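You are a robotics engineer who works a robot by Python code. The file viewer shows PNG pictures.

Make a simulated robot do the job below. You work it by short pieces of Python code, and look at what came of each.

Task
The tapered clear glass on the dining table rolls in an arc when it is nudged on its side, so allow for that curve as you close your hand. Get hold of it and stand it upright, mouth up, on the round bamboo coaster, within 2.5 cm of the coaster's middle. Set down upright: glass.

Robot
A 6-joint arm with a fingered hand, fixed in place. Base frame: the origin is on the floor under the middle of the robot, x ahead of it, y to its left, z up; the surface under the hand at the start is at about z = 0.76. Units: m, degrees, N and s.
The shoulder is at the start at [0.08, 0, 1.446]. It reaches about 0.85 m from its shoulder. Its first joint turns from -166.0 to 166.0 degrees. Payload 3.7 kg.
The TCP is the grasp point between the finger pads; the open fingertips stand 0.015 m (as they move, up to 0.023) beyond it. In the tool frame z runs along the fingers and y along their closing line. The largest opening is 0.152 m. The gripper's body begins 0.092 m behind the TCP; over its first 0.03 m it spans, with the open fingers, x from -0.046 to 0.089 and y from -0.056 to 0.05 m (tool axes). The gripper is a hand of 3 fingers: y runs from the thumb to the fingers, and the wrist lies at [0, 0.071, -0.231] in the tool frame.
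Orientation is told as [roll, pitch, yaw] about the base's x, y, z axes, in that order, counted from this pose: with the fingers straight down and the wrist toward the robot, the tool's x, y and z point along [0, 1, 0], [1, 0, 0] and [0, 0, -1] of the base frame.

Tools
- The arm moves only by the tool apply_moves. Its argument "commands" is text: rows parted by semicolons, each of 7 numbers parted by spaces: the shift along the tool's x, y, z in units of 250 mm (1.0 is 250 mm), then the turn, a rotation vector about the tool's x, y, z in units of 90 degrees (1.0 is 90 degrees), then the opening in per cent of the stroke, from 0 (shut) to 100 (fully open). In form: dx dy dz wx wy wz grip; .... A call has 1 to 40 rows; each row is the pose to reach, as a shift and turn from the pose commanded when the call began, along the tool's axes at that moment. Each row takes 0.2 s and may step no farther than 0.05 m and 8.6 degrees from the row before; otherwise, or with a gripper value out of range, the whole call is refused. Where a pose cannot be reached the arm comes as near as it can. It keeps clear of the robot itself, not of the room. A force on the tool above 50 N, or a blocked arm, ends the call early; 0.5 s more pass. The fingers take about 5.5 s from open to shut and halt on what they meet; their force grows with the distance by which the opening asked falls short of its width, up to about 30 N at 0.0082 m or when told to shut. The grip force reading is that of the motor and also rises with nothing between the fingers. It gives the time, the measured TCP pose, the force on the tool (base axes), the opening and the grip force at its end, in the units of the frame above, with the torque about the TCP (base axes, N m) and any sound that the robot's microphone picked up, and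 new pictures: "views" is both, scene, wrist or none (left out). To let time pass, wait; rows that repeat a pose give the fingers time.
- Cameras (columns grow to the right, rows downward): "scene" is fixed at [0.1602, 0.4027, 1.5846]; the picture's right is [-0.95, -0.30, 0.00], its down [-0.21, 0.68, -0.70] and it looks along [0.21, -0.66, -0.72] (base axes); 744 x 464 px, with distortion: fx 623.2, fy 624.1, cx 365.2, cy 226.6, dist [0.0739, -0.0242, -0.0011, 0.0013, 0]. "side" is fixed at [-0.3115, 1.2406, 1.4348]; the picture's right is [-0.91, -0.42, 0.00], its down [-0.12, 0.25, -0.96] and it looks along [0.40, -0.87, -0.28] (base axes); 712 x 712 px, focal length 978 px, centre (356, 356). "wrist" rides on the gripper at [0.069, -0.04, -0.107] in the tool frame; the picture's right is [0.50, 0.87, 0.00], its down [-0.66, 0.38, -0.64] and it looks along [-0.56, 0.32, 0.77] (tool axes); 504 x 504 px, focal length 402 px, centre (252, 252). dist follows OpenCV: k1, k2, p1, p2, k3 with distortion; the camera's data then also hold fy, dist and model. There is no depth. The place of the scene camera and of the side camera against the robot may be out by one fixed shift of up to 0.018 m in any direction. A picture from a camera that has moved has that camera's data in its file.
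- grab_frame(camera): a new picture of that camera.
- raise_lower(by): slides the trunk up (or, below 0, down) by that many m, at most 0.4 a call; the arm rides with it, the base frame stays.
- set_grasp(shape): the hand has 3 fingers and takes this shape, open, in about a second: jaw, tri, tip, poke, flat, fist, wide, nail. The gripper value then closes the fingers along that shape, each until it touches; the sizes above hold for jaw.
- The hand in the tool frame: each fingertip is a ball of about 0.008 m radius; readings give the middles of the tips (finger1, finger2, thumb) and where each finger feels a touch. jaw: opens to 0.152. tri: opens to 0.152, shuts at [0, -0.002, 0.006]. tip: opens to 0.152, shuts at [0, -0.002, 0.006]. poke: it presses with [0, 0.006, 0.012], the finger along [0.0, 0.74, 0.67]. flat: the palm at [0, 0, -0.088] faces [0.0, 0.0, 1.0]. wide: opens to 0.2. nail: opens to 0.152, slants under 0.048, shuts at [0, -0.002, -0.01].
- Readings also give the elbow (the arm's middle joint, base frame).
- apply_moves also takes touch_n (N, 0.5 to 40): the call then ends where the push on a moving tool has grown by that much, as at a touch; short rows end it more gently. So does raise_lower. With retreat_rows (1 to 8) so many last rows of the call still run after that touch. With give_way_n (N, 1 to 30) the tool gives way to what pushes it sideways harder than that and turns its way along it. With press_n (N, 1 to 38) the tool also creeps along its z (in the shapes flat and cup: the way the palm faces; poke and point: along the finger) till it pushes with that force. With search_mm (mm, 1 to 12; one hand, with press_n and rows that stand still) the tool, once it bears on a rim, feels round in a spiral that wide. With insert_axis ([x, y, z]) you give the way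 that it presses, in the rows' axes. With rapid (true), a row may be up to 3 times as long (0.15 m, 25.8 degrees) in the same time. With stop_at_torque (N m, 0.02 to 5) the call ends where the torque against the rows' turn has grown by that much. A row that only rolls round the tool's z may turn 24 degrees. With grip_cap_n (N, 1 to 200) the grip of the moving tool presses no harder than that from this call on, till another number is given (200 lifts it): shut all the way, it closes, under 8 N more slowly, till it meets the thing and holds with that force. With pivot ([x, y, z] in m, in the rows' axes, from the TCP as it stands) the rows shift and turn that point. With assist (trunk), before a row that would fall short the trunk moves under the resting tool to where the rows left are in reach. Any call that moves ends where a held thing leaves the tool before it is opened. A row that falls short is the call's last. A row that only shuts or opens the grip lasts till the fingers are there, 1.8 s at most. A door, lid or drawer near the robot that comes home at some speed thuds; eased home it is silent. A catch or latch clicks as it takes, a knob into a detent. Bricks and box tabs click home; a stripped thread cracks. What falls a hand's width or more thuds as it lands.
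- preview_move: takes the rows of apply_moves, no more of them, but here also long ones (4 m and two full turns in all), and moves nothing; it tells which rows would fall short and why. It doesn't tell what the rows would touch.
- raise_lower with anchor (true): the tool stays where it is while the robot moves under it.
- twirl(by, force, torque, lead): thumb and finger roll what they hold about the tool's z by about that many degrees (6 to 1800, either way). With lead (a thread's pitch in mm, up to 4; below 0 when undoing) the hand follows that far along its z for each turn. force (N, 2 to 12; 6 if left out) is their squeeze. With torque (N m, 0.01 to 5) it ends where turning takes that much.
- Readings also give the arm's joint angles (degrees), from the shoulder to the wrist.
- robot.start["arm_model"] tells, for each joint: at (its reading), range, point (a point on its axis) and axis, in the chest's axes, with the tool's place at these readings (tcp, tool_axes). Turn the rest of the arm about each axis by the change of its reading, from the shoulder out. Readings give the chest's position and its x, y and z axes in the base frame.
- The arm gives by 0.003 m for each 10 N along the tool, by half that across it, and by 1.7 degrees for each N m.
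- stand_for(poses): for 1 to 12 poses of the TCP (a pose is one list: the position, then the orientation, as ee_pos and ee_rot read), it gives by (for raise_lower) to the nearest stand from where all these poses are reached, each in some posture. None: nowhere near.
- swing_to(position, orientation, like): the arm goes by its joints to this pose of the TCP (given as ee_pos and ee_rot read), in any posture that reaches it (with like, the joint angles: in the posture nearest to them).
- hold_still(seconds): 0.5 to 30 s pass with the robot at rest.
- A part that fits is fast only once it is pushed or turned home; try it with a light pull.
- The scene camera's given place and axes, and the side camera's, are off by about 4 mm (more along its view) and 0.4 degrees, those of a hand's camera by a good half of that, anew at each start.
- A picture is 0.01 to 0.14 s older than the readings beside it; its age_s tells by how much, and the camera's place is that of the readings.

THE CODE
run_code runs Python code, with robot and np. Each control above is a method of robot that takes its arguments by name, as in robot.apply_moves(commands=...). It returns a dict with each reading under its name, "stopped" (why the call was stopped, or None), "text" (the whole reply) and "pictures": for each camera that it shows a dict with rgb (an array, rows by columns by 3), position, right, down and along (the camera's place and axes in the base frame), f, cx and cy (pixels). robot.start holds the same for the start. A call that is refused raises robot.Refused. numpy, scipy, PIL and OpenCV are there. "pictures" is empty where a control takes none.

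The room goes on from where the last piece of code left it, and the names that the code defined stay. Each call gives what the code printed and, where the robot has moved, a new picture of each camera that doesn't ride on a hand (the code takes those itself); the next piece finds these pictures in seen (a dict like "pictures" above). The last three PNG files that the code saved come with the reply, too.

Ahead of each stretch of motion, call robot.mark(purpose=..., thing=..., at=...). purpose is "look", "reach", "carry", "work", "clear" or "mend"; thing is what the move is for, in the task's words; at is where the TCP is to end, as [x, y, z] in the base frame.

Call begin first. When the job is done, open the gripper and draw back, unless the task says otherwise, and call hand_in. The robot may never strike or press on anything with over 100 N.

Request:
begin()

```text
The code runs in /workdir/runs/start0.
t: 0.0
ee_pos: [0.5324, -0.0685, 0.9225]
ee_rot: [0.0, 0.0, -0.1]
ft_force: [0.7, -0.4, 0.4]
moment: [-0.02, 0.02, 0.02]
width: 0.1518
grasp_force: 0.1
shape: jaw
fingertips: [[0.0728, 0.0415, 0.0059], [-0.0726, 0.0418, 0.0068], [-0.0006, -0.0848, 0.0063]]
joint angles: [7.5, 49.9, 0.0, 25.6, -5.3, -115.2, -8.0]
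elbow: [0.3616, -0.0352, 1.2547]
trunk travel left (down, up): [-0.806, 0.034]
chest position: [-0.0001, -0.0005, 1.4462]
chest axes: [[1.0, 0.0, 0.0], [0.0, 1.0, 0.0], [0.0, 0.0, 1.0]]
at 0 s; pictures: scene, side
```

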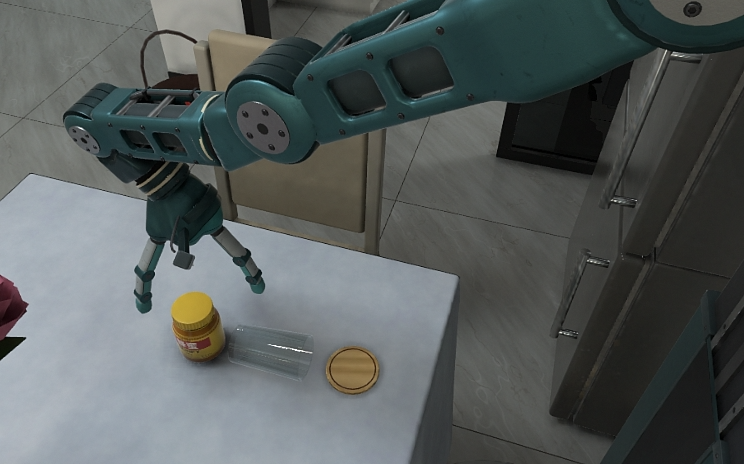

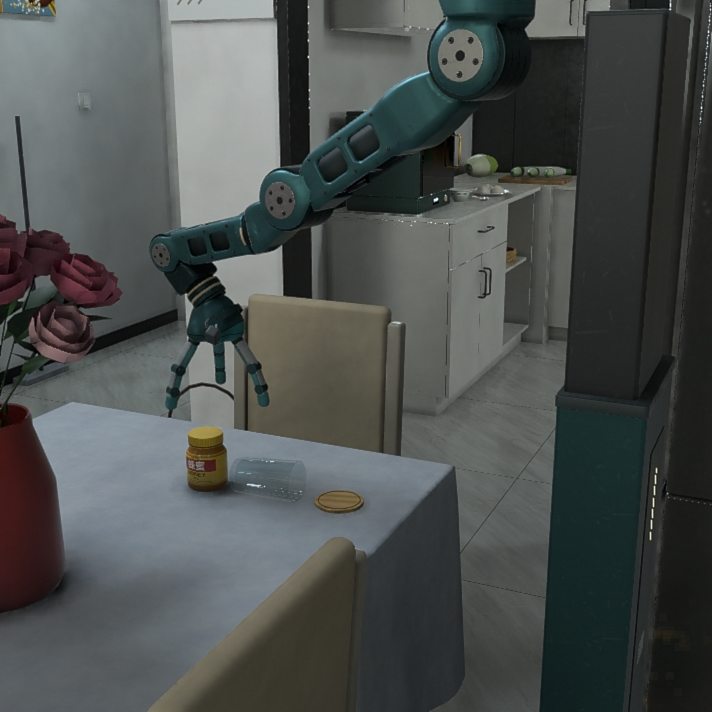

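```python
import pprint
from PIL import Image
s=robot.start
print(s.keys())
for k,v in s.items():
    if k not in ('pictures',): print(k, pprint.pformat(v))
for k,p in s['pictures'].items():
    print(k,{a:b for a,b in p.items() if a!='rgb'})
w=robot.grab_frame(camera='wrist')
print(w.keys())
pw=w['pictures']['wrist']
print({a:b for a,b in pw.items() if a!='rgb'})
Image.fromarray(pw['rgb']).resize((1008,1008),Image.LANCZOS).save('w0.png')
P=s['pictures']
Image.fromarray(P['scene']['rgb']).crop((160,280,400,420)).resize((1440,840),Image.LANCZOS).save('a.png')
Image.fromarray(P['side']['rgb']).crop((170,410,380,530)).resize((1470,840),Image.LANCZOS).save('b.png')
```

```text
dict_keys(['stopped', 'text', 't', 'ee_pos', 'ee_rot', 'ft_force', 'moment', 'width', 'grasp_force', 'shape', 'fingertips', 'joint angles', 'elbow', 'trunk travel left (down, up)', 'chest position', 'chest axes', 'pictures', 'arm_model'])
stopped None
text ('t: 0.0\n'
 'ee_pos: [0.5324, -0.0685, 0.9225]\n'
 'ee_rot: [0.0, 0.0, -0.1]\n'
 'ft_force: [0.7, -0.4, 0.4]\n'
 'moment: [-0.02, 0.02, 0.02]\n'
 'width: 0.1518\n'
 'grasp_force: 0.1\n'
 'shape: jaw\n'
 'fingertips: [[0.0728, 0.0415, 0.0059], [-0.0726, 0.0418, 0.0068], [-0.0006, '
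 '-0.0848, 0.0063]]\n'
 'joint angles: [7.5, 49.9, 0.0, 25.6, -5.3, -115.2, -8.0]\n'
 'elbow: [0.3616, -0.0352, 1.2547]\n'
 'trunk travel left (down, up): [-0.806, 0.034]\n'
 'chest position: [-0.0001, -0.0005, 1.4462]\n'
 'chest axes: [[1.0, 0.0, 0.0], [0.0, 1.0, 0.0], [0.0, 0.0, 1.0]]')
t 0.0
ee_pos [0.5324, -0.0685, 0.9225]
ee_rot [0.0, 0.0, -0.1]
ft_force [0.7, -0.4, 0.4]
moment [-0.02, 0.02, 0.02]
width 0.1518
grasp_force 0.1
shape 'jaw'
fingertips [[0.0728, 0.0415, 0.0059],
 [-0.0726, 0.0418, 0.0068],
 [-0.0006, -0.0848, 0.0063]]
joint angles [7.5, 49.9, 0.0, 25.6, -5.3, -115.2, -8.0]
elbow [0.3616, -0.0352, 1.2547]
trunk travel left (down, up) [-0.806, 0.034]
chest position [-0.0001, -0.0005, 1.4462]
chest axes [[1.0, 0.0, 0.0], [0.0, 1.0, 0.0], [0.0, 0.0, 1.0]]
arm_model {'at': [7.47, 49.87, 0.0, 25.63, -5.3, -115.17, -8.0],
 'axis': [[0.0, 0.0, -1.0],
          [-0.1301, -0.9915, 0.0],
          [0.0, 0.0, 0.0],
          [-0.1301, -0.9915, 0.0],
          [0.9599, -0.1259, -0.2504],
          [-0.1066, -0.9903, 0.0895],
          [-0.6428, 0.0, -0.766]],
 'point': [[0.0799, 0.0, 0.0983],
           [0.0799, 0.0, 0.0001],
           [0.1576, -0.0101, -0.0659],
           [0.3611, -0.0369, -0.1931],
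           [0.4328, -0.0463, -0.248],
           [0.6036, -0.0687, -0.2925],
           [0.5586, -0.0687, -0.3462]],
 'range': [[-164.0, 164.0],
           [-66.0, 124.0],
           [0.0, 0.0],
           [2.0, 147.0],
           [-164.0, 164.0],
           [-115.0, 55.0],
           [-172.0, 172.0]],
 'slides': [False, False, False, False, False, False, False],
 'tcp': [0.5329, -0.0687, -0.5231],
 'tool_axes': [[0.0, 1.0, 0.0], [1.0, 0.0, 0.0], [0.0, 0.0, -1.0]]}
scene {'position': array([0.1602, 0.4027, 1.5846]), 'right': array([-0.9544, -0.2987,  0.    ]), 'down': array([-0.2143,  0.6848, -0.6966]), 'along': array([ 0.208 , -0.6648, -0.7175]), 'f': 623.2, 'cx': 365.2, 'cy': 226.6, 'fy': 624.1, 'dist': array([ 0.0739, -0.0242, -0.0011,  0.0013,  0.    ]), 'model': 'radial', 'age_s': 0.031}
wrist {'position': array([4.9300e-01, 4.0000e-04, 1.0297e+00]), 'right': array([ 8.658e-01,  5.004e-01, -5.000e-04]), 'down': array([ 0.3834, -0.6628,  0.6432]), 'along': array([ 0.3216, -0.557 , -0.7656]), 'f': 401.7, 'cx': 252.0, 'cy': 252.0, 'age_s': 0.034}
side {'position': array([-0.3115,  1.2406,  1.4348]), 'right': array([-0.9077, -0.4197,  0.    ]), 'down': array([-0.1156,  0.25  , -0.9613]), 'along': array([ 0.4034, -0.8726, -0.2755]), 'f': 978.1, 'cx': 356.0, 'cy': 356.0, 'age_s': 0.032}
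dict_keys(['stopped', 'text', 'taken', 'pictures'])
{'position': array([4.9300e-01, 4.0000e-04, 1.0297e+00]), 'right': array([ 8.658e-01,  5.004e-01, -5.000e-04]), 'down': array([ 0.3834, -0.6628,  0.6432]), 'along': array([ 0.3216, -0.557 , -0.7656]), 'f': 401.7, 'cx': 252.0, 'cy': 252.0, 'age_s': 0.034}
at 0 s; pictures: w0.png, a.png, b.png
```

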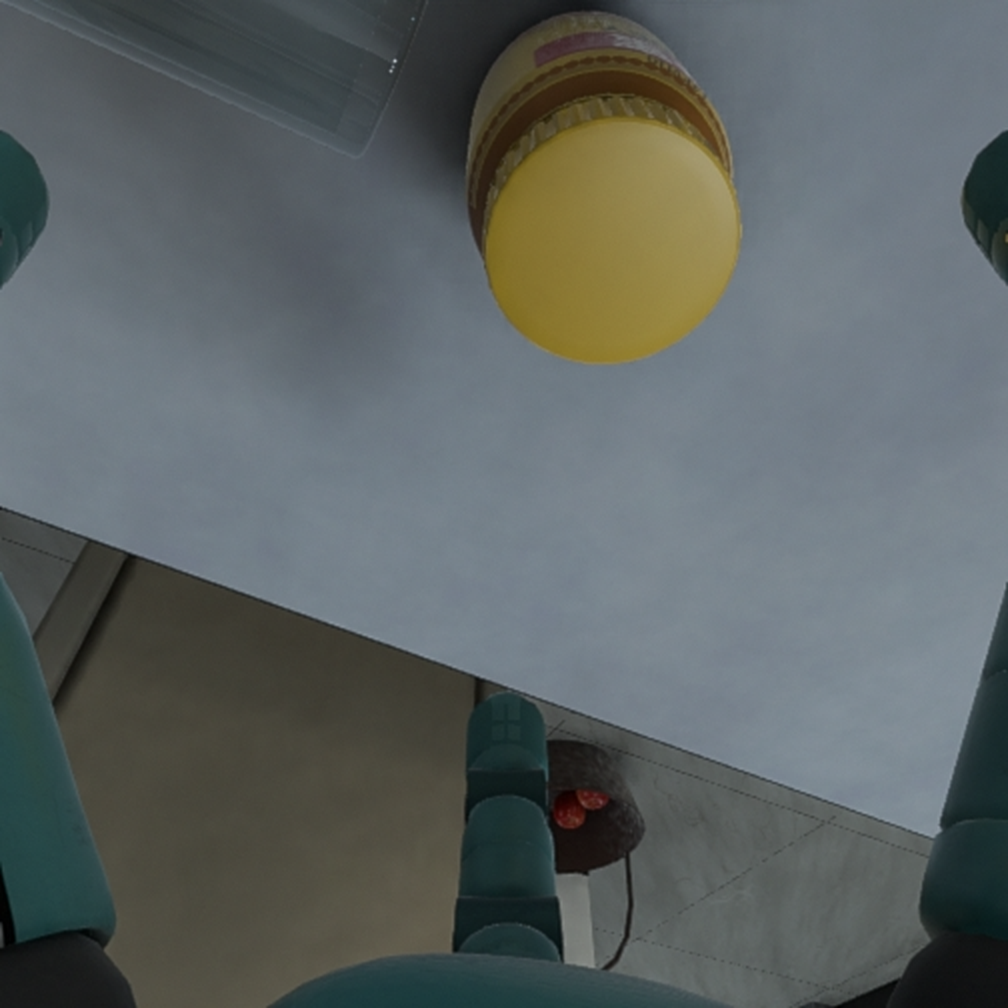

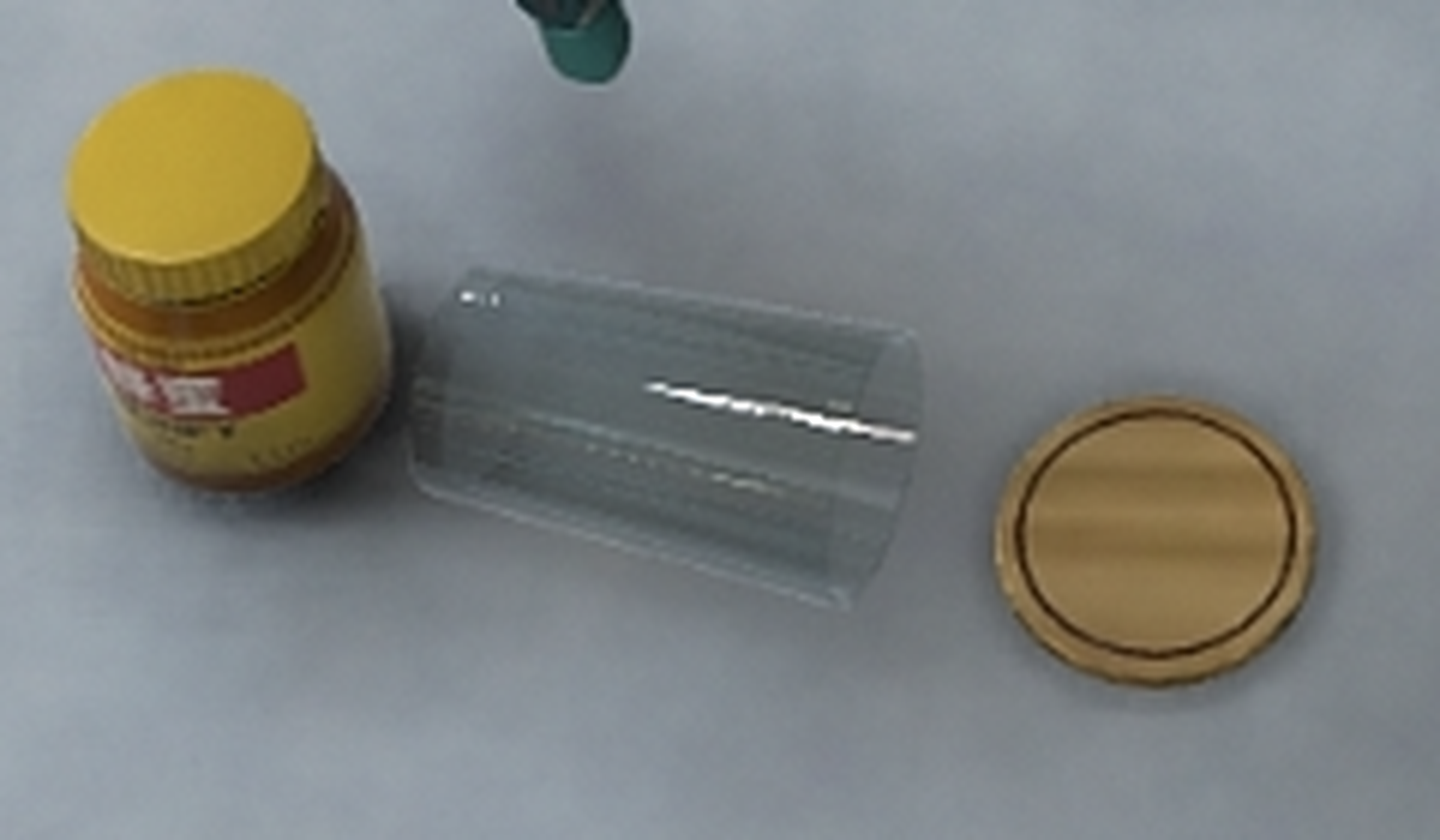

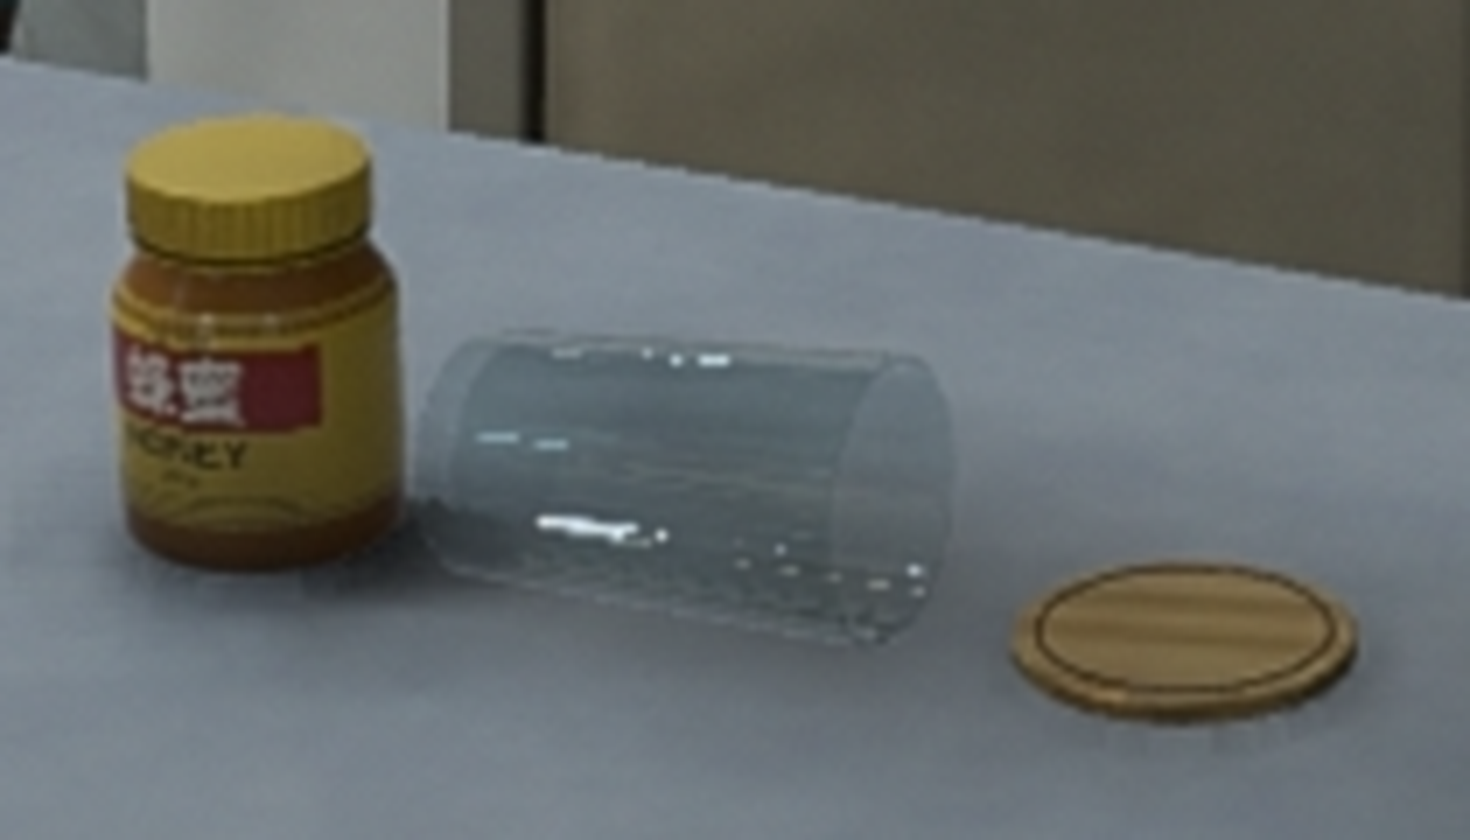

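```python
import cv2
from scipy.spatial.transform import Rotation as Rot
from scipy.optimize import least_squares
def camR(p): 
    R=np.array([p['right'],p['down'],p['along']],float)
    U,_,Vt=np.linalg.svd(R); return U@Vt
def Kd(p):
    return np.array([[p['f'],0,p['cx']],[0,p.get('fy',p['f']),p['cy']],[0,0,1.]]), np.array(p.get('dist',np.zeros(5)),float)
def proj(p,X,sh=np.zeros(3)):
    X=np.atleast_2d(np.array(X,float)); K,d=Kd(p)
    Xc=(X-(np.array(p['position'])+sh))@camR(p).T
    return cv2.projectPoints(Xc,np.zeros(3),np.zeros(3),K,d)[0].reshape(-1,2)
def ray(p,uv):
    K,d=Kd(p); n=cv2.undistortPoints(np.array([[uv]],float),K,d).ravel()
    v=camR(p).T@np.array([n[0],n[1],1]); return np.array(p['position'],float),v/np.linalg.norm(v)
def tri(*rs):
    A=np.zeros((3,3));b=np.zeros(3)
    for o,v in rs:
        M=np.eye(3)-np.outer(v,v);A+=M;b+=M@o
    X=np.linalg.solve(A,b)
    return X,[np.linalg.norm(np.cross(X-o,v)) for o,v in rs]
def onz(p,uv,z):
    o,v=ray(p,uv); return o+v*(z-o[2])/v[2]
R0=np.array([[0,1,0],[1,0,0],[0,0,-1.]]).T
def toolR(rpy): return Rot.from_euler('xyz',rpy,degrees=True).as_matrix()@R0
def torpy(R): return Rot.from_matrix(R@R0.T).as_euler('xyz',degrees=True)
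np.set_printoptions(precision=4,suppress=True)
sc,sd=P['scene'],P['side']
A=lambda x,y:(160+x/6-.5,280+y/6-.5)
B=lambda x,y:(170+x/7-.5,410+y/7-.5)
W=lambda x,y:(x/2-.5,y/2-.5)
print('coaster',tri(ray(sc,A(1156,533)),ray(sd,B(1185,628))))
print('lid',tri(ray(sc,A(192,167)),ray(sd,B(248,160))))
print('lid',tri(ray(sc,A(192,167)),ray(sd,B(248,160)),ray(pw,W(613,240))))
print('lid',tri(ray(sd,B(248,160)),ray(pw,W(613,240))))
print('mouth',tri(ray(sc,A(875,468)),ray(sd,B(893,500))))
print('base',tri(ray(sc,A(452,380)),ray(sd,B(475,455))))
R=toolR(s['ee_rot']); tips=np.array(s['fingertips'])@R.T+s['ee_pos']
print(tips)
from PIL import ImageDraw
def show(p,pts,box,k,name,lines=[],sh=np.zeros(3),gain=None):
    a=p['rgb']
    im=Image.fromarray(a).crop(box).resize(((box[2]-box[0])*k,(box[3]-box[1])*k),Image.LANCZOS)
    if gain:
        b=np.array(im).astype(float); m=np.median(b); im=Image.fromarray(np.clip((b-m)*gain+128,0,255).astype(np.uint8))
    d=ImageDraw.Draw(im)
    if len(pts):
      for u,v in proj(p,pts,sh):
        x,y=(u+.5-box[0])*k,(v+.5-box[1])*k
        d.ellipse([x-3,y-3,x+3,y+3],fill='red')
    for L in lines:
        q=(proj(p,L,sh)+.5-np.array(box[:2]))*k
        d.line([tuple(x) for x in q],fill='red',width=1)
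    im.save(name)
show(sc,tips,(110,200,290,330),7,'a.png')
show(sd,tips,(150,320,290,420),8,'b.png')
show(pw,tips,(0,0,504,504),2,'w0.png')
```

```text
coaster (array([ 0.3233, -0.0612,  0.7801]), [np.float64(0.0021922970121529667), np.float64(0.002192297012153023)])
lid (array([ 0.5555, -0.0367,  0.8668]), [np.float64(0.0005687988749192507), np.float64(0.0005687988749192135)])
lid (array([ 0.5527, -0.0403,  0.8654]), [np.float64(0.005023813815433146), np.float64(0.003800301268531375), np.float64(0.00878209530136122)])
lid (array([ 0.551 , -0.0422,  0.865 ]), [np.float64(0.006277118433768799), np.float64(0.006277118433768911)])
mouth (array([ 0.3878, -0.0417,  0.808 ]), [np.float64(0.0017874439140327823), np.float64(0.0017874439140326082)])
base (array([ 0.4981, -0.0382,  0.8011]), [np.float64(0.0020068398332829156), np.float64(0.0020068398332828224)])
[[ 0.574   0.0042  0.9166]
 [ 0.5741 -0.1412  0.9157]
 [ 0.4476 -0.069   0.9162]]
at 0 s; pictures: a.png, b.png, w0.png
```

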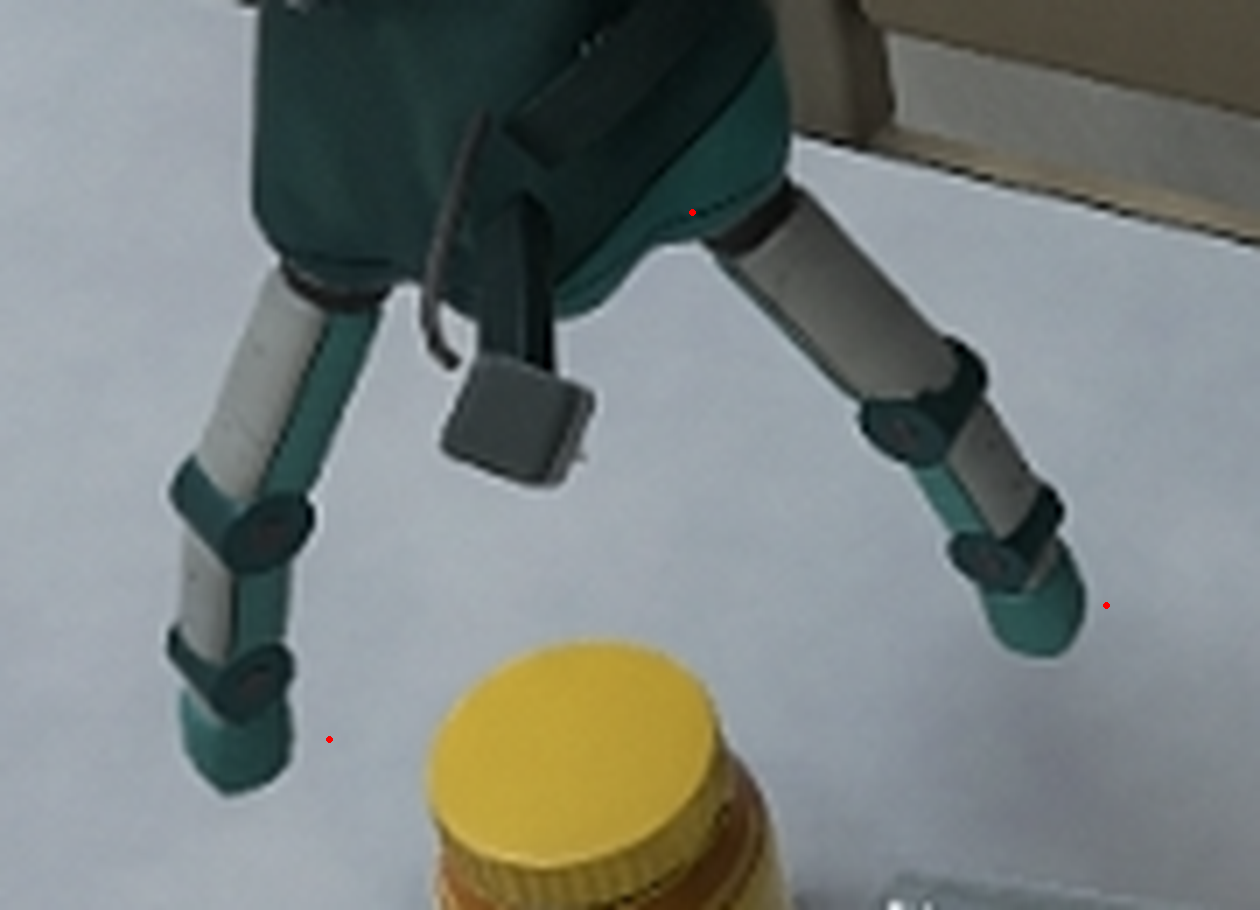

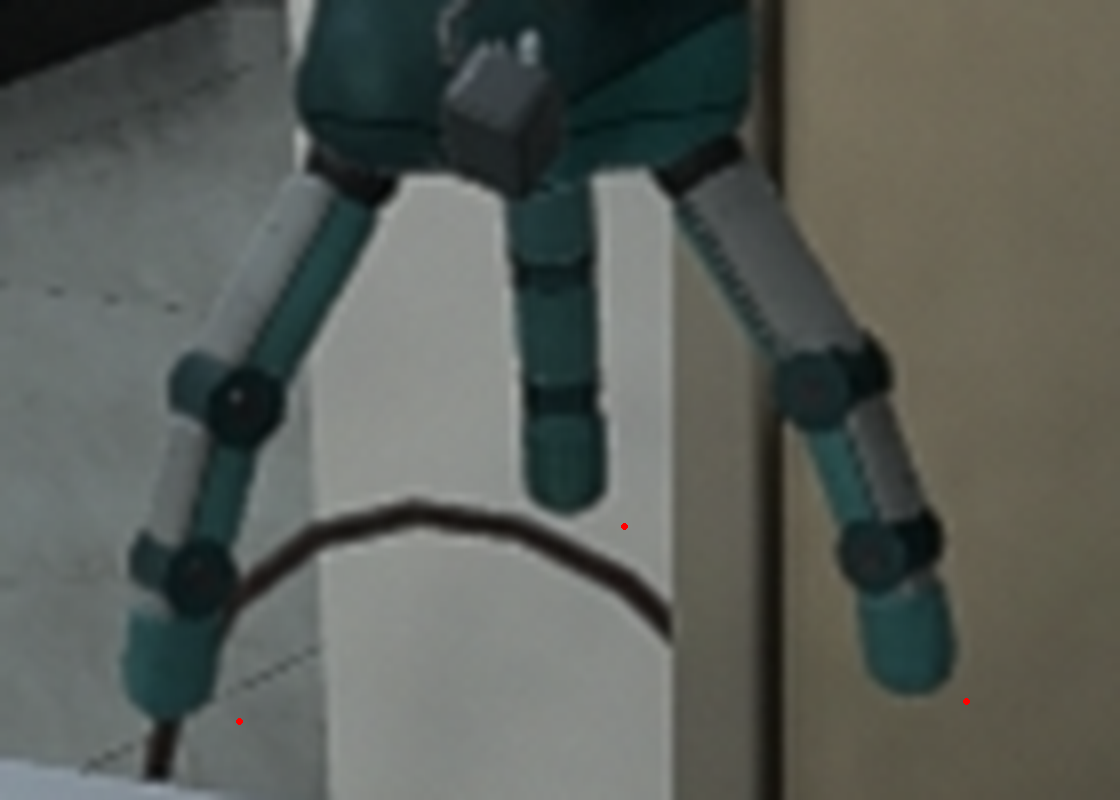

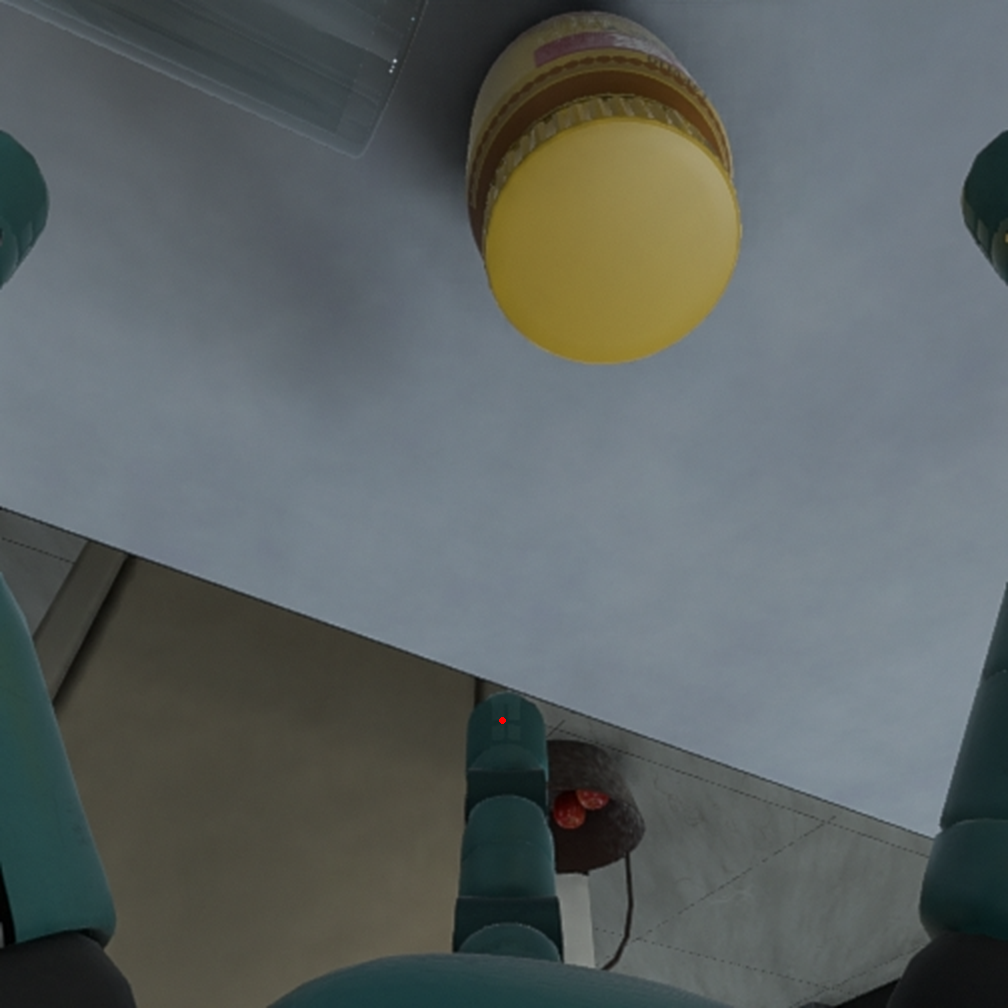

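```python
A2=lambda x,y:(110+x/7-.5,200+y/7-.5)
B2=lambda x,y:(150+x/8-.5,320+y/8-.5)
def adj(p,x):
    q=dict(p); Rr=Rot.from_rotvec(x[3:6]).as_matrix()
    q['position']=np.array(p['position'])+x[:3]
    for k in('right','down','along'): q[k]=Rr@np.array(p[k])
    return q
def res(x,common=True):
    sh=x[:3]; a=adj(sc,x[3:9]+np.r_[sh,0,0,0]); b=adj(sd,x[9:15]+np.r_[sh,0,0,0]); c=adj(pw,x[15:21])
    lid=x[21:24]; co=x[24:27]; corner=x[27:30]; corner2=x[30:33]
    r=[(proj(a,tips[[0,2]])-[A2(237,752),A2(1040,615)]).ravel()/.8,
       (proj(b,tips)-[B2(167,677),B2(566,477),B2(911,655)]).ravel()/.8,
       (proj(a,lid)-A(192,167)).ravel()/.5,(proj(b,lid)-B(248,160)).ravel()/.5,(proj(c,lid)-W(613,244)).ravel()/1.5,
       (proj(a,co)-A(1156,533)).ravel()/.5,(proj(b,co)-B(1185,628)).ravel()/.5,
       (proj(a,corner)-(458,276)).ravel()/1.5,(proj(b,corner)-(454,465)).ravel()/1.5,
       (proj(a,corner2)-(30,173)).ravel()/1.5,(proj(b,corner2)-(72,402)).ravel()/1.5,
       [(corner[2]-corner2[2])/.001,(co[2]-corner[2]-.007)/.003],
       (proj(c,tips[1])-W(506,725)).ravel()/3,
       sh/.012]
    sp=.0028 if common else .01
    r+=[x[3:6]/sp,x[9:12]/sp,x[6:9]/.005,x[12:15]/.005,x[15:18]/.0015,x[18:21]/.003]
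    return np.concatenate(r)
x0=np.r_[np.zeros(21),.55,-.04,.86,.32,-.06,.77,.25,-.25,.76,1,-.25,.76]
for cm in (False,True):
    o=least_squares(res,x0,args=(cm,)); x=o.x
    print(o.cost,x[:3],x[3:9],x[9:15],x[15:21],'\n',x[21:].reshape(-1,3))
xs=x[3:9]+np.r_[x[:3],0,0,0]; xd=x[9:15]+np.r_[x[:3],0,0,0]
SC=adj(sc,xs);SD=adj(sd,xd);PW=adj(pw,x[15:21])
print('mouth',tri(ray(SC,A(875,468)),ray(SD,B(893,500))))
print('base',tri(ray(SC,A(452,380)),ray(SD,B(475,455))))
show(SC,[],(215,310,335,395),12,'a.png',gain=3)
show(SD,[],(220,448,320,510),14,'b.png',gain=3)
```

```text
4.496069099092207 [-0.0013 -0.0137 -0.0099] [-0.0035 -0.0007 -0.0002  0.0006  0.0039  0.0006] [ 0.0026 -0.0088 -0.0067  0.002  -0.0026 -0.0017] [-0.0003 -0.0009 -0.0005 -0.0003  0.0003 -0.0003] 
 [[ 0.5489 -0.0501  0.8543]
 [ 0.3178 -0.0751  0.7674]
 [ 0.2038 -0.3024  0.7597]
 [ 1.0513 -0.3048  0.7596]]
5.730438209638824 [-0.0038 -0.0141 -0.0095] [-0.0008  0.0004  0.0005  0.0001  0.0051  0.001 ] [ 0.0006 -0.0011 -0.001   0.004  -0.0022 -0.0021] [-0.0003 -0.001  -0.0005 -0.0004  0.0003 -0.0003] 
 [[ 0.5491 -0.0503  0.8538]
 [ 0.3175 -0.0766  0.7655]
 [ 0.2029 -0.3052  0.7577]
 [ 1.0538 -0.3061  0.7576]]
mouth (array([ 0.3821, -0.0567,  0.7938]), [np.float64(0.00028798105650386976), np.float64(0.0002879810565038925)])
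base (array([ 0.4923, -0.0528,  0.7873]), [np.float64(0.0007756540017256216), np.float64(0.0007756540017256653)])
at 0 s; pictures: a.png, b.png
```

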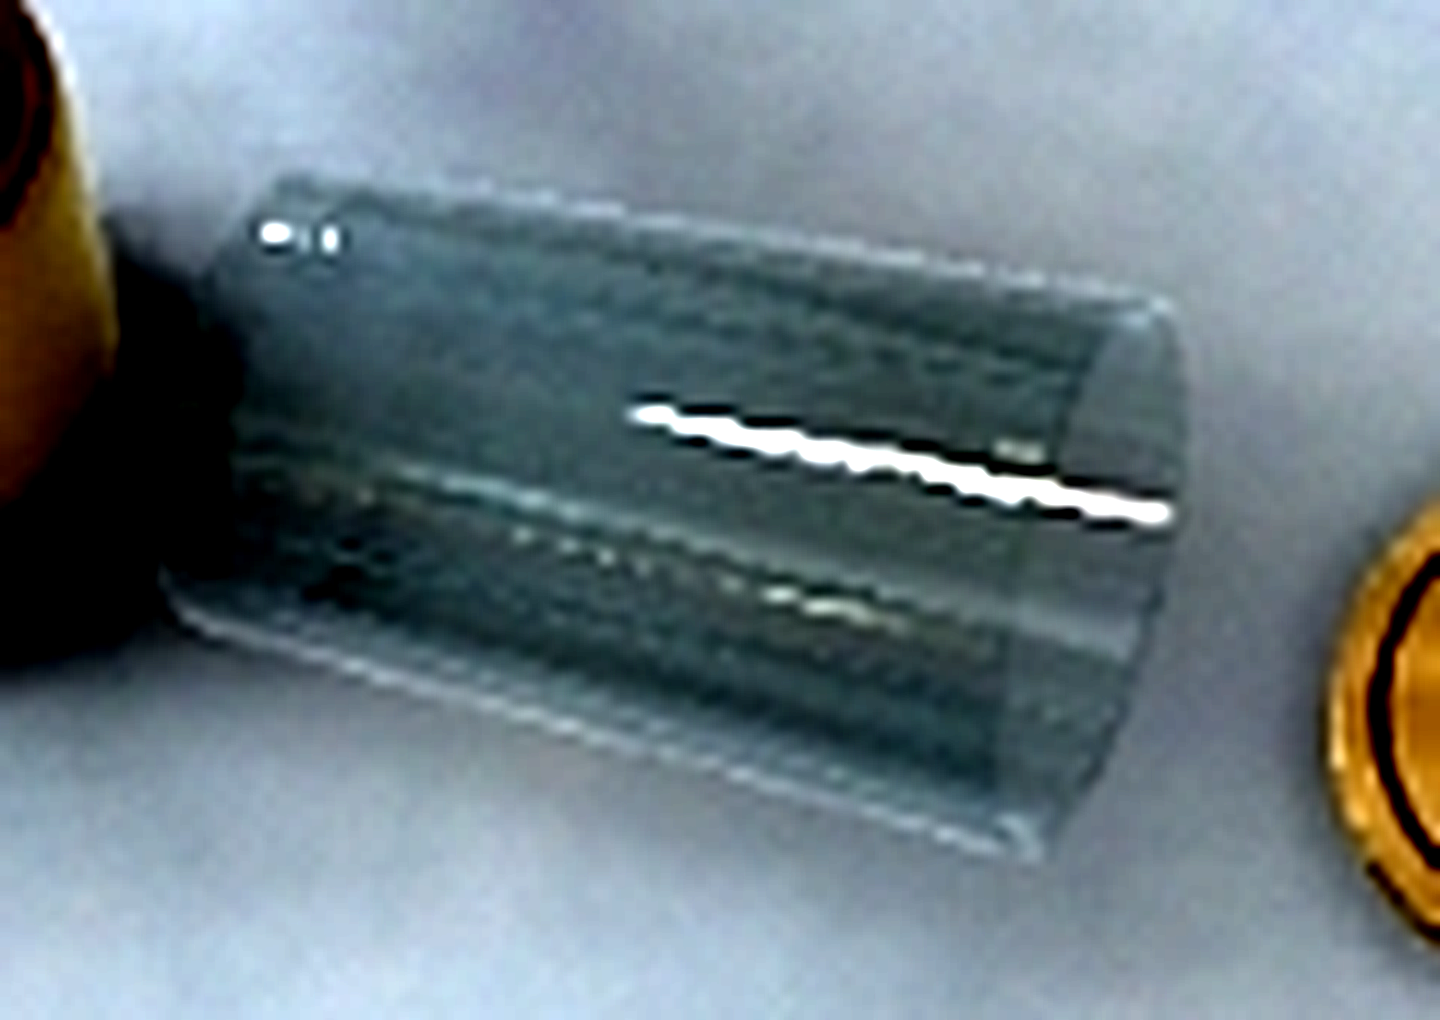

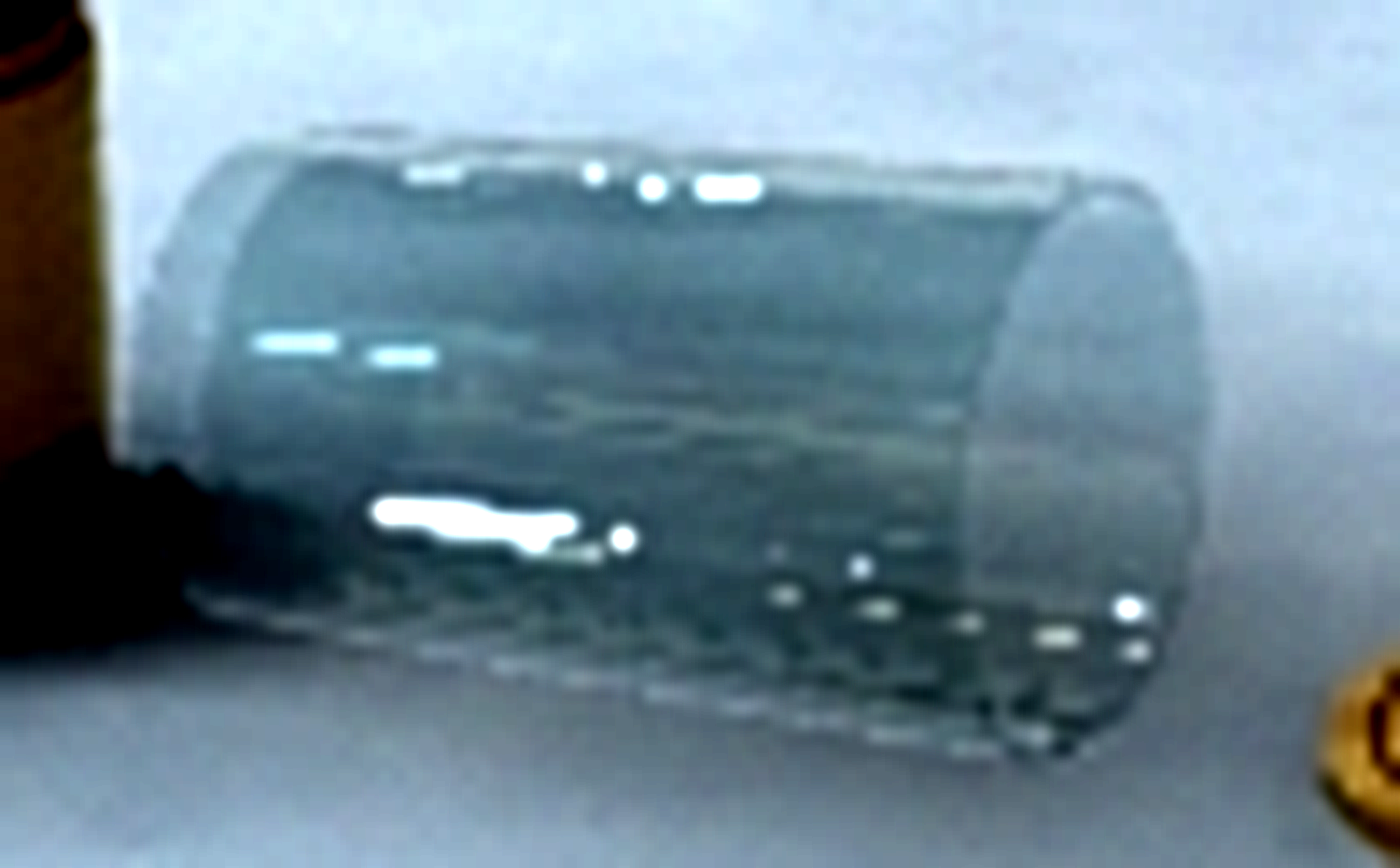

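```python
A3=lambda x,y:(215+x/12-.5,310+y/12-.5)
B3=lambda x,y:(220+x/14-.5,448+y/14-.5)
def circ(c,a,r,n=60):
    a=np.array(a)/np.linalg.norm(a); u=np.cross(a,[0.3,0.5,0.8]);u/=np.linalg.norm(u);v=np.cross(a,u)
    t=np.linspace(0,2*np.pi,n+1)[:,None]; return c+r*(np.cos(t)*u+np.sin(t)*v)
def lying(g):
    bx,by,yaw,L,r0,r1,zt=g
    al=np.arctan2(r1-r0,L)
    a=np.array([np.cos(yaw)*np.cos(al),np.sin(yaw)*np.cos(al),np.sin(al)])
    b=np.array([bx,by,zt+r0*np.cos(al)]); return b,a,L,r0,r1
from scipy.spatial import ConvexHull
def sdist(pts2,q):
    h=ConvexHull(pts2); return (np.array(q)@h.equations[:,:2].T+h.equations[:,2]).max(1)
obs=[(SC,[A3(*p) for p in [(290,170),(600,205),(900,255),(1150,292),(1188,420),(1165,600),(1105,760),(1030,862),(700,772),(400,690),(190,628),(205,280)]],[A3(*p) for p in [(1075,400),(1020,560),(997,720)]]),
(SD,[B3(*p) for p in [(320,128),(700,148),(1080,172),(1190,260),(1215,420),(1190,600),(1050,765),(700,705),(400,655),(210,620),(125,450),(145,300),(200,190)]],[B3(*p) for p in [(1020,260),(975,400),(963,560)]]),
(PW,[W(*p) for p in [(20,3),(150,65),(280,127),(350,156),(385,108),(410,55),(428,5)]],[])]
def rg(g):
    b,a,L,r0,r1=lying(g); c0,c1=circ(b,a,r0),circ(b+a*L,a,r1); r=[]
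    for (c,o,m),wt in zip(obs,(1,1,.5)):
        r.append(wt*sdist(proj(c,np.r_[c0,c1]),o))
        if m: r.append(sdist(proj(c,c1),m))
    return np.concatenate(r)
o=least_squares(rg,[.495,-.053,np.pi,.112,.029,.036,.758],x_scale=[.01,.01,.1,.01,.01,.01,.01]); G=o.x
print(G,np.degrees(G[2]),o.fun); gb,ga,GL,r0,r1=lying(G); print(gb,ga,gb+ga*GL)
ls=[circ(gb,ga,r0),circ(gb+ga*GL,ga,r1)]
CO=x[24:27].copy(); LID=x[21:24].copy()
ls+=[circ(CO,[0,0,1],.04),circ(LID,[0,0,1],.027),circ(np.r_[LID[:2],.765],[0,0,1],.032),circ(np.r_[LID[:2],.825],[0,0,1],.032)]
show(SC,[],(160,280,400,420),6,'a.png',ls);show(SD,[],(170,410,380,530),7,'b.png',ls);show(PW,[],(0,0,504,252),3,'w0.png',ls)
```

```text
[ 0.4919 -0.054   3.1745  0.1101  0.0291  0.0339  0.7585] 181.88692794089116 [-0.6694 -0.0826 -0.1304  0.2134 -0.2178  0.0821 -0.4781  0.0955  0.2486
  0.393   0.1248 -0.3674 -0.1627  0.0766 -0.0734  0.0613  0.4444  0.5424
 -0.2992 -0.0752  0.1645 -0.5101 -0.2318  0.1384  0.1387  0.1108 -0.1836
 -0.6842  0.1792 -0.2791 -0.6228 -0.6482  0.0452  0.7385  0.1136 -0.1825
  0.6356  0.3167]
[ 0.4919 -0.054   0.7876] [-0.9985 -0.0329  0.0435] [ 0.382  -0.0576  0.7923]
at 0 s; pictures: a.png, b.png, w0.png
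```

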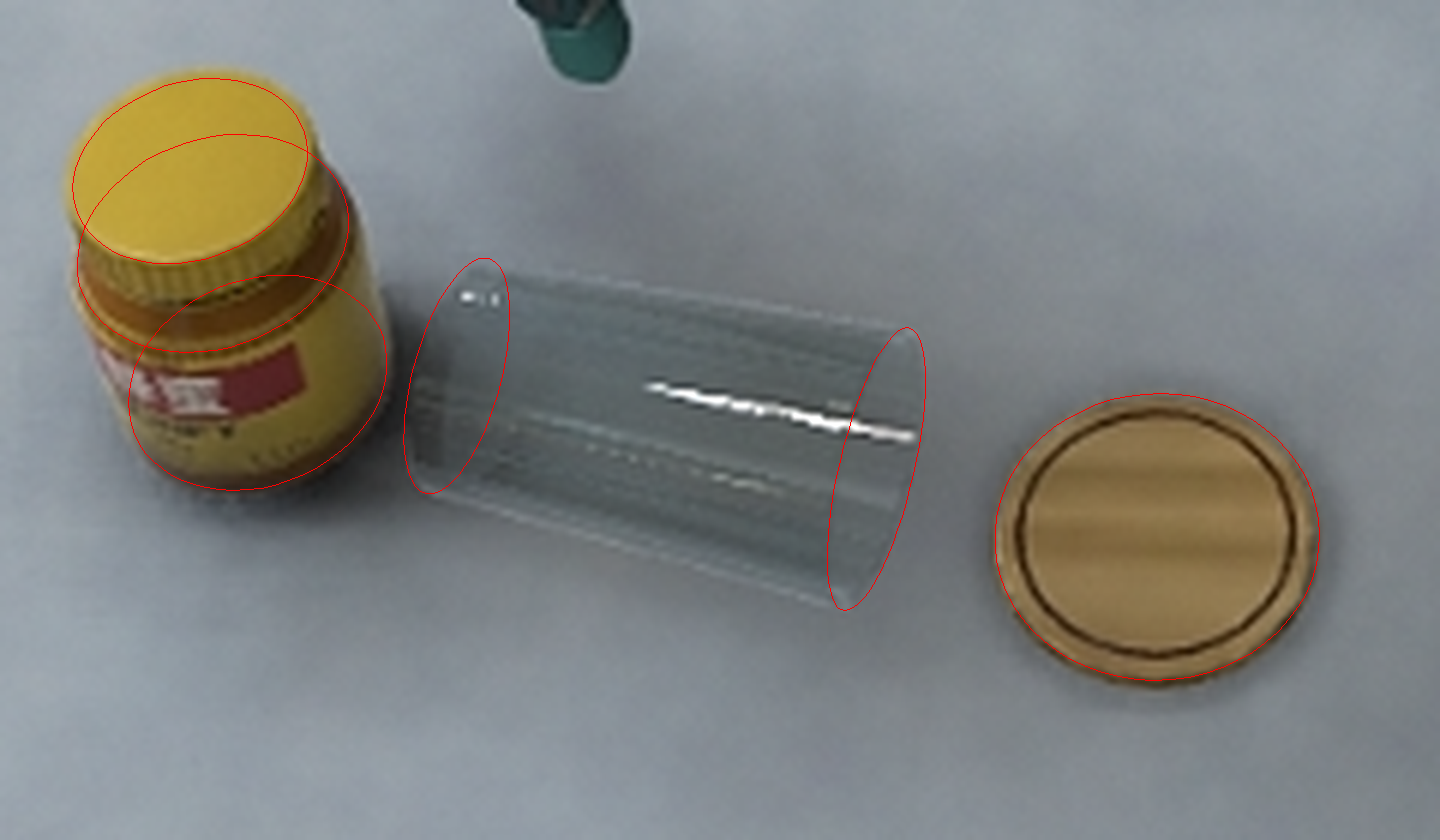

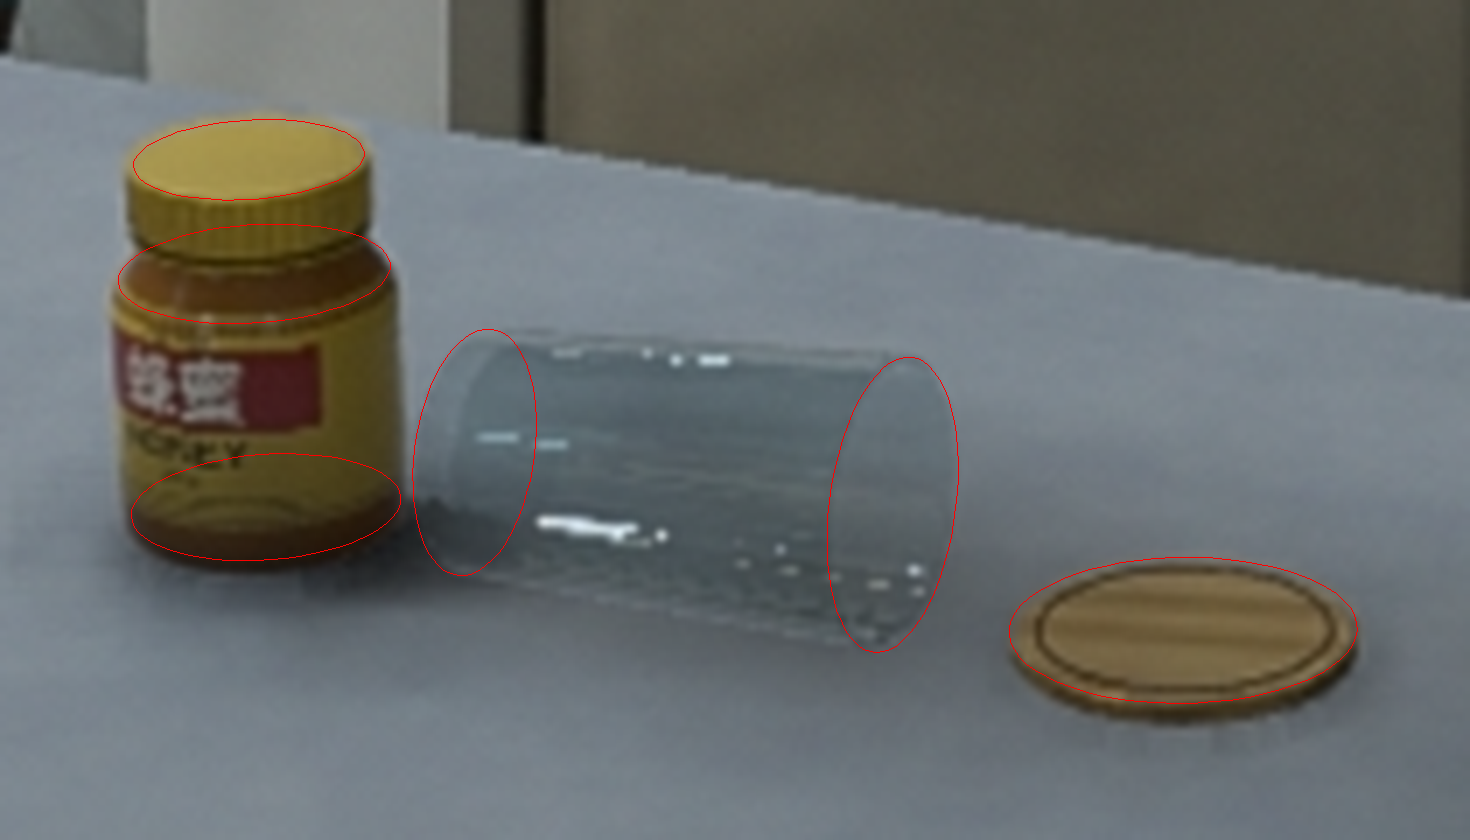

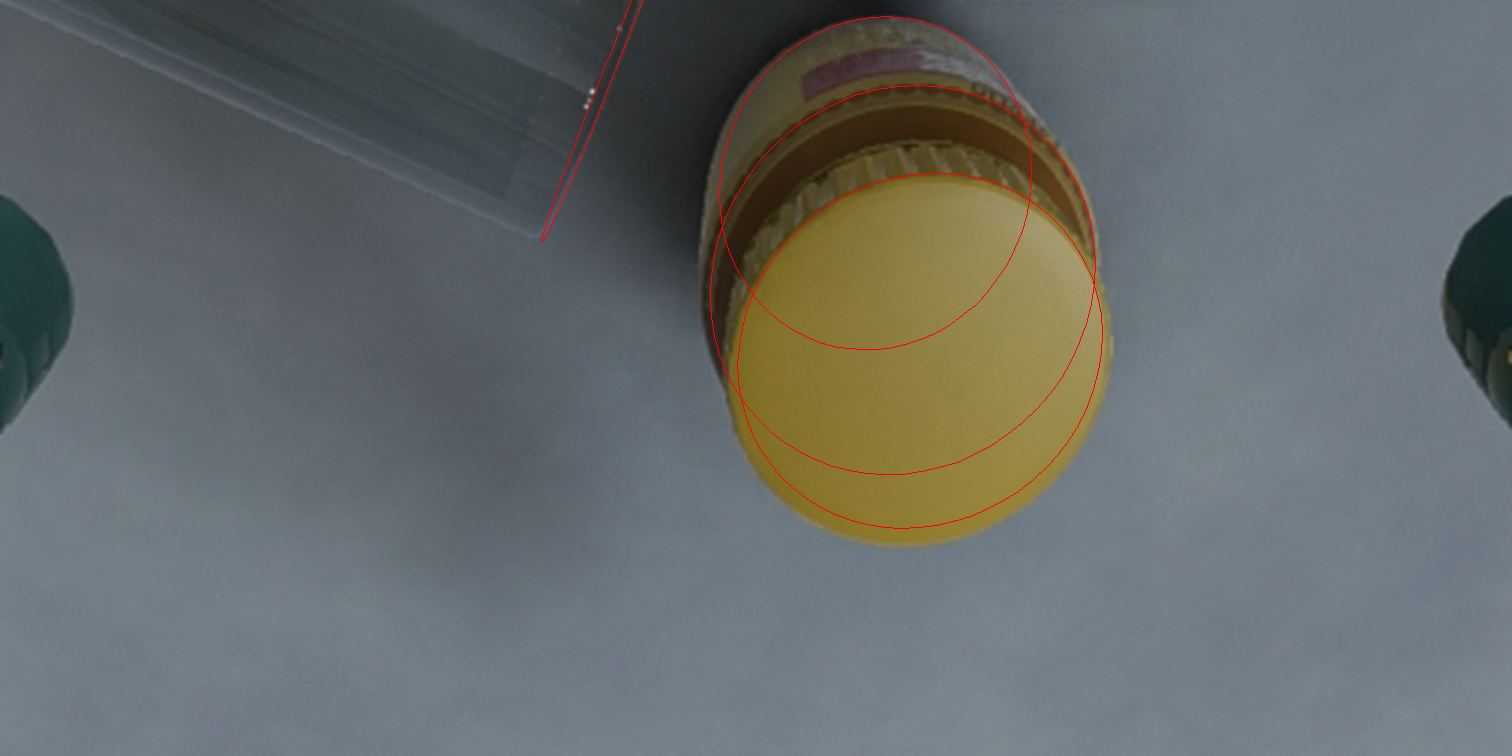

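```python
def onplane(p,uv,p0,n):
    o,v=ray(p,uv); return o+v*np.dot(p0-o,n)/np.dot(v,n)
T0=np.array(s['ee_pos']);Rs=toolR(s['ee_rot'])
for uv in [(697,165),(832,380),(890,548),(911,655),(862,640),(958,635)]:
    print(Rs.T@(onplane(SD,B2(*uv),T0,Rs[:,0])-T0))
for uv in [(752,222),(925,400),(1005,545),(1040,615)]:
    print(' sc',Rs.T@(onplane(SC,A2(*uv),T0,Rs[:,0])-T0))
AM=s['arm_model']; ax=np.array(AM['axis']);pt=np.array(AM['point']);q0=np.array(AM['at']);rng=np.array(AM['range'])
J=[0,1,3,4,5,6]
def fk(q,cz=1.4462):
    Rm=np.eye(3);t=np.array([0,0,cz]);ps=[]
    for k,i in enumerate(J):
        ps.append(Rm@pt[i]+t)
        Ri=Rot.from_rotvec(ax[i]/np.linalg.norm(ax[i])*np.radians(q[k]-q0[i])).as_matrix()
        t=t+Rm@(pt[i]-Ri@pt[i]);Rm=Rm@Ri
    return Rm@np.array(AM['tcp'])+t,Rm@np.array(AM['tool_axes']).T,np.array(ps)
def ik(p,R,qi,cz=1.4462):
    def f(q):
        a,b,_=fk(q,cz);return np.r_[a-p,.2*Rot.from_matrix(b@R.T).as_rotvec()]
    o=least_squares(f,np.clip(qi,rng[J,0]+.01,rng[J,1]-.01),bounds=(rng[J,0],rng[J,1]),max_nfev=60);return o.x,np.linalg.norm(o.fun)
def graspR(th,roll=0,sgn=1):
    # glass frame: a (to the mouth), d (approach, square to the axis)
    d=np.array([0,0,-1.]);d-=ga*(d@ga);d/=np.linalg.norm(d)
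    d=Rot.from_rotvec(ga*np.radians(roll)).apply(d)
    return mk(ga,d,th,sgn)
def mk(a,d,th,sgn=1):
    t=np.radians(th);z=d*np.cos(t)-a*np.sin(t);xx=sgn*(a*np.cos(t)+d*np.sin(t));return np.array([xx,np.cross(z,xx),z]).T
def placeR(th,az,sgn=1):
    return mk(np.array([0,0,1.]),np.array([np.cos(np.radians(az)),np.sin(np.radians(az)),0]),th,sgn)
rs=np.random.RandomState(0)
def allik(p,R,cz):
    out=[]
    for i in range(8):
        q,e=ik(p,R,np.r_[0,20,60,rs.uniform(-160,160),rs.uniform(-110,50),rs.uniform(-160,160)],cz)
        if e<1e-3 and not any(np.abs(q-o).max()<2 for o in out): out.append(q)
    return [np.round(o).tolist() for o in out]
for cz in(1.4462,1.35):
  for sgn in(1,):
    print('cz',cz,'pick',torpy(graspR(25,0,sgn)),allik(gb+ga*.06,graspR(25,0,sgn),cz))
    for az in range(0,360,30):
        print(az,allik(CO+[0,0,.06],placeR(25,az,sgn),cz))
print('vase',onz(SD,(15,590),.7585),'chair',tri(ray(SC,(212,32)),ray(SD,(250,296))))
```

```text
[-0.    -0.04  -0.091]
[ 0.     -0.0696 -0.0497]
[-0.     -0.0818 -0.0159]
[-0.     -0.0859  0.0062]
[-0.     -0.0746  0.0046]
[ 0.     -0.097   0.0004]
 sc [ 0.     -0.0428 -0.0896]
 sc [-0.     -0.0706 -0.0514]
 sc [ 0.     -0.0814 -0.0139]
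 sc [ 0.     -0.0861  0.0053]
cz 1.4462 pick [-22.5085   0.      91.8869] [[-3.0, -3.0, 78.0, -47.0, -63.0, -63.0]]
0 [[-101.0, -45.0, 67.0, -113.0, -61.0, -95.0], [79.0, -13.0, 67.0, 55.0, -102.0, -29.0]]
30 [[69.0, 7.0, 46.0, 39.0, -113.0, -41.0], [-111.0, -46.0, 46.0, -142.0, -72.0, -73.0]]
60 []
90 []
120 []
150 []
180 []
210 []
240 []
270 [[142.0, -47.0, 57.0, 82.0, -72.0, -63.0], [-38.0, -2.0, 57.0, -77.0, -76.0, -130.0]]
300 [[136.0, -41.0, 71.0, 56.0, -87.0, -47.0], [-44.0, -20.0, 71.0, -92.0, -56.0, -129.0]]
330 [[57.0, -28.0, 74.0, 89.0, -63.0, -23.0]]
cz 1.35 pick [-22.5085   0.      91.8869] [[-3.0, -6.0, 103.0, -41.0, -78.0, -79.0]]
0 [[79.0, -22.0, 98.0, 62.0, -114.0, -9.0], [-101.0, -61.0, 98.0, -104.0, -56.0, -112.0]]
30 []
60 []
90 []
120 []
150 []
180 []
210 [[-13.0, 22.0, 48.0, -60.0, -110.0, -133.0]]
240 [[-26.0, 5.0, 72.0, -68.0, -99.0, -147.0]]
270 [[-38.0, -12.0, 91.0, -72.0, -82.0, -154.0], [142.0, -65.0, 91.0, 78.0, -75.0, -47.0]]
300 [[-44.0, -30.0, 102.0, -79.0, -58.0, -154.0], [136.0, -56.0, 102.0, 56.0, -96.0, -34.0]]
330 [[57.0, -39.0, 105.0, 79.0, -65.0, -2.0]]
vase [0.5946 0.3504 0.7585] chair (array([ 0.7837, -0.6042,  0.9494]), [np.float64(0.0032380022711416974), np.float64(0.0032380022711415803)])
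at 0 s; pictures: none, as the robot has not moved
```

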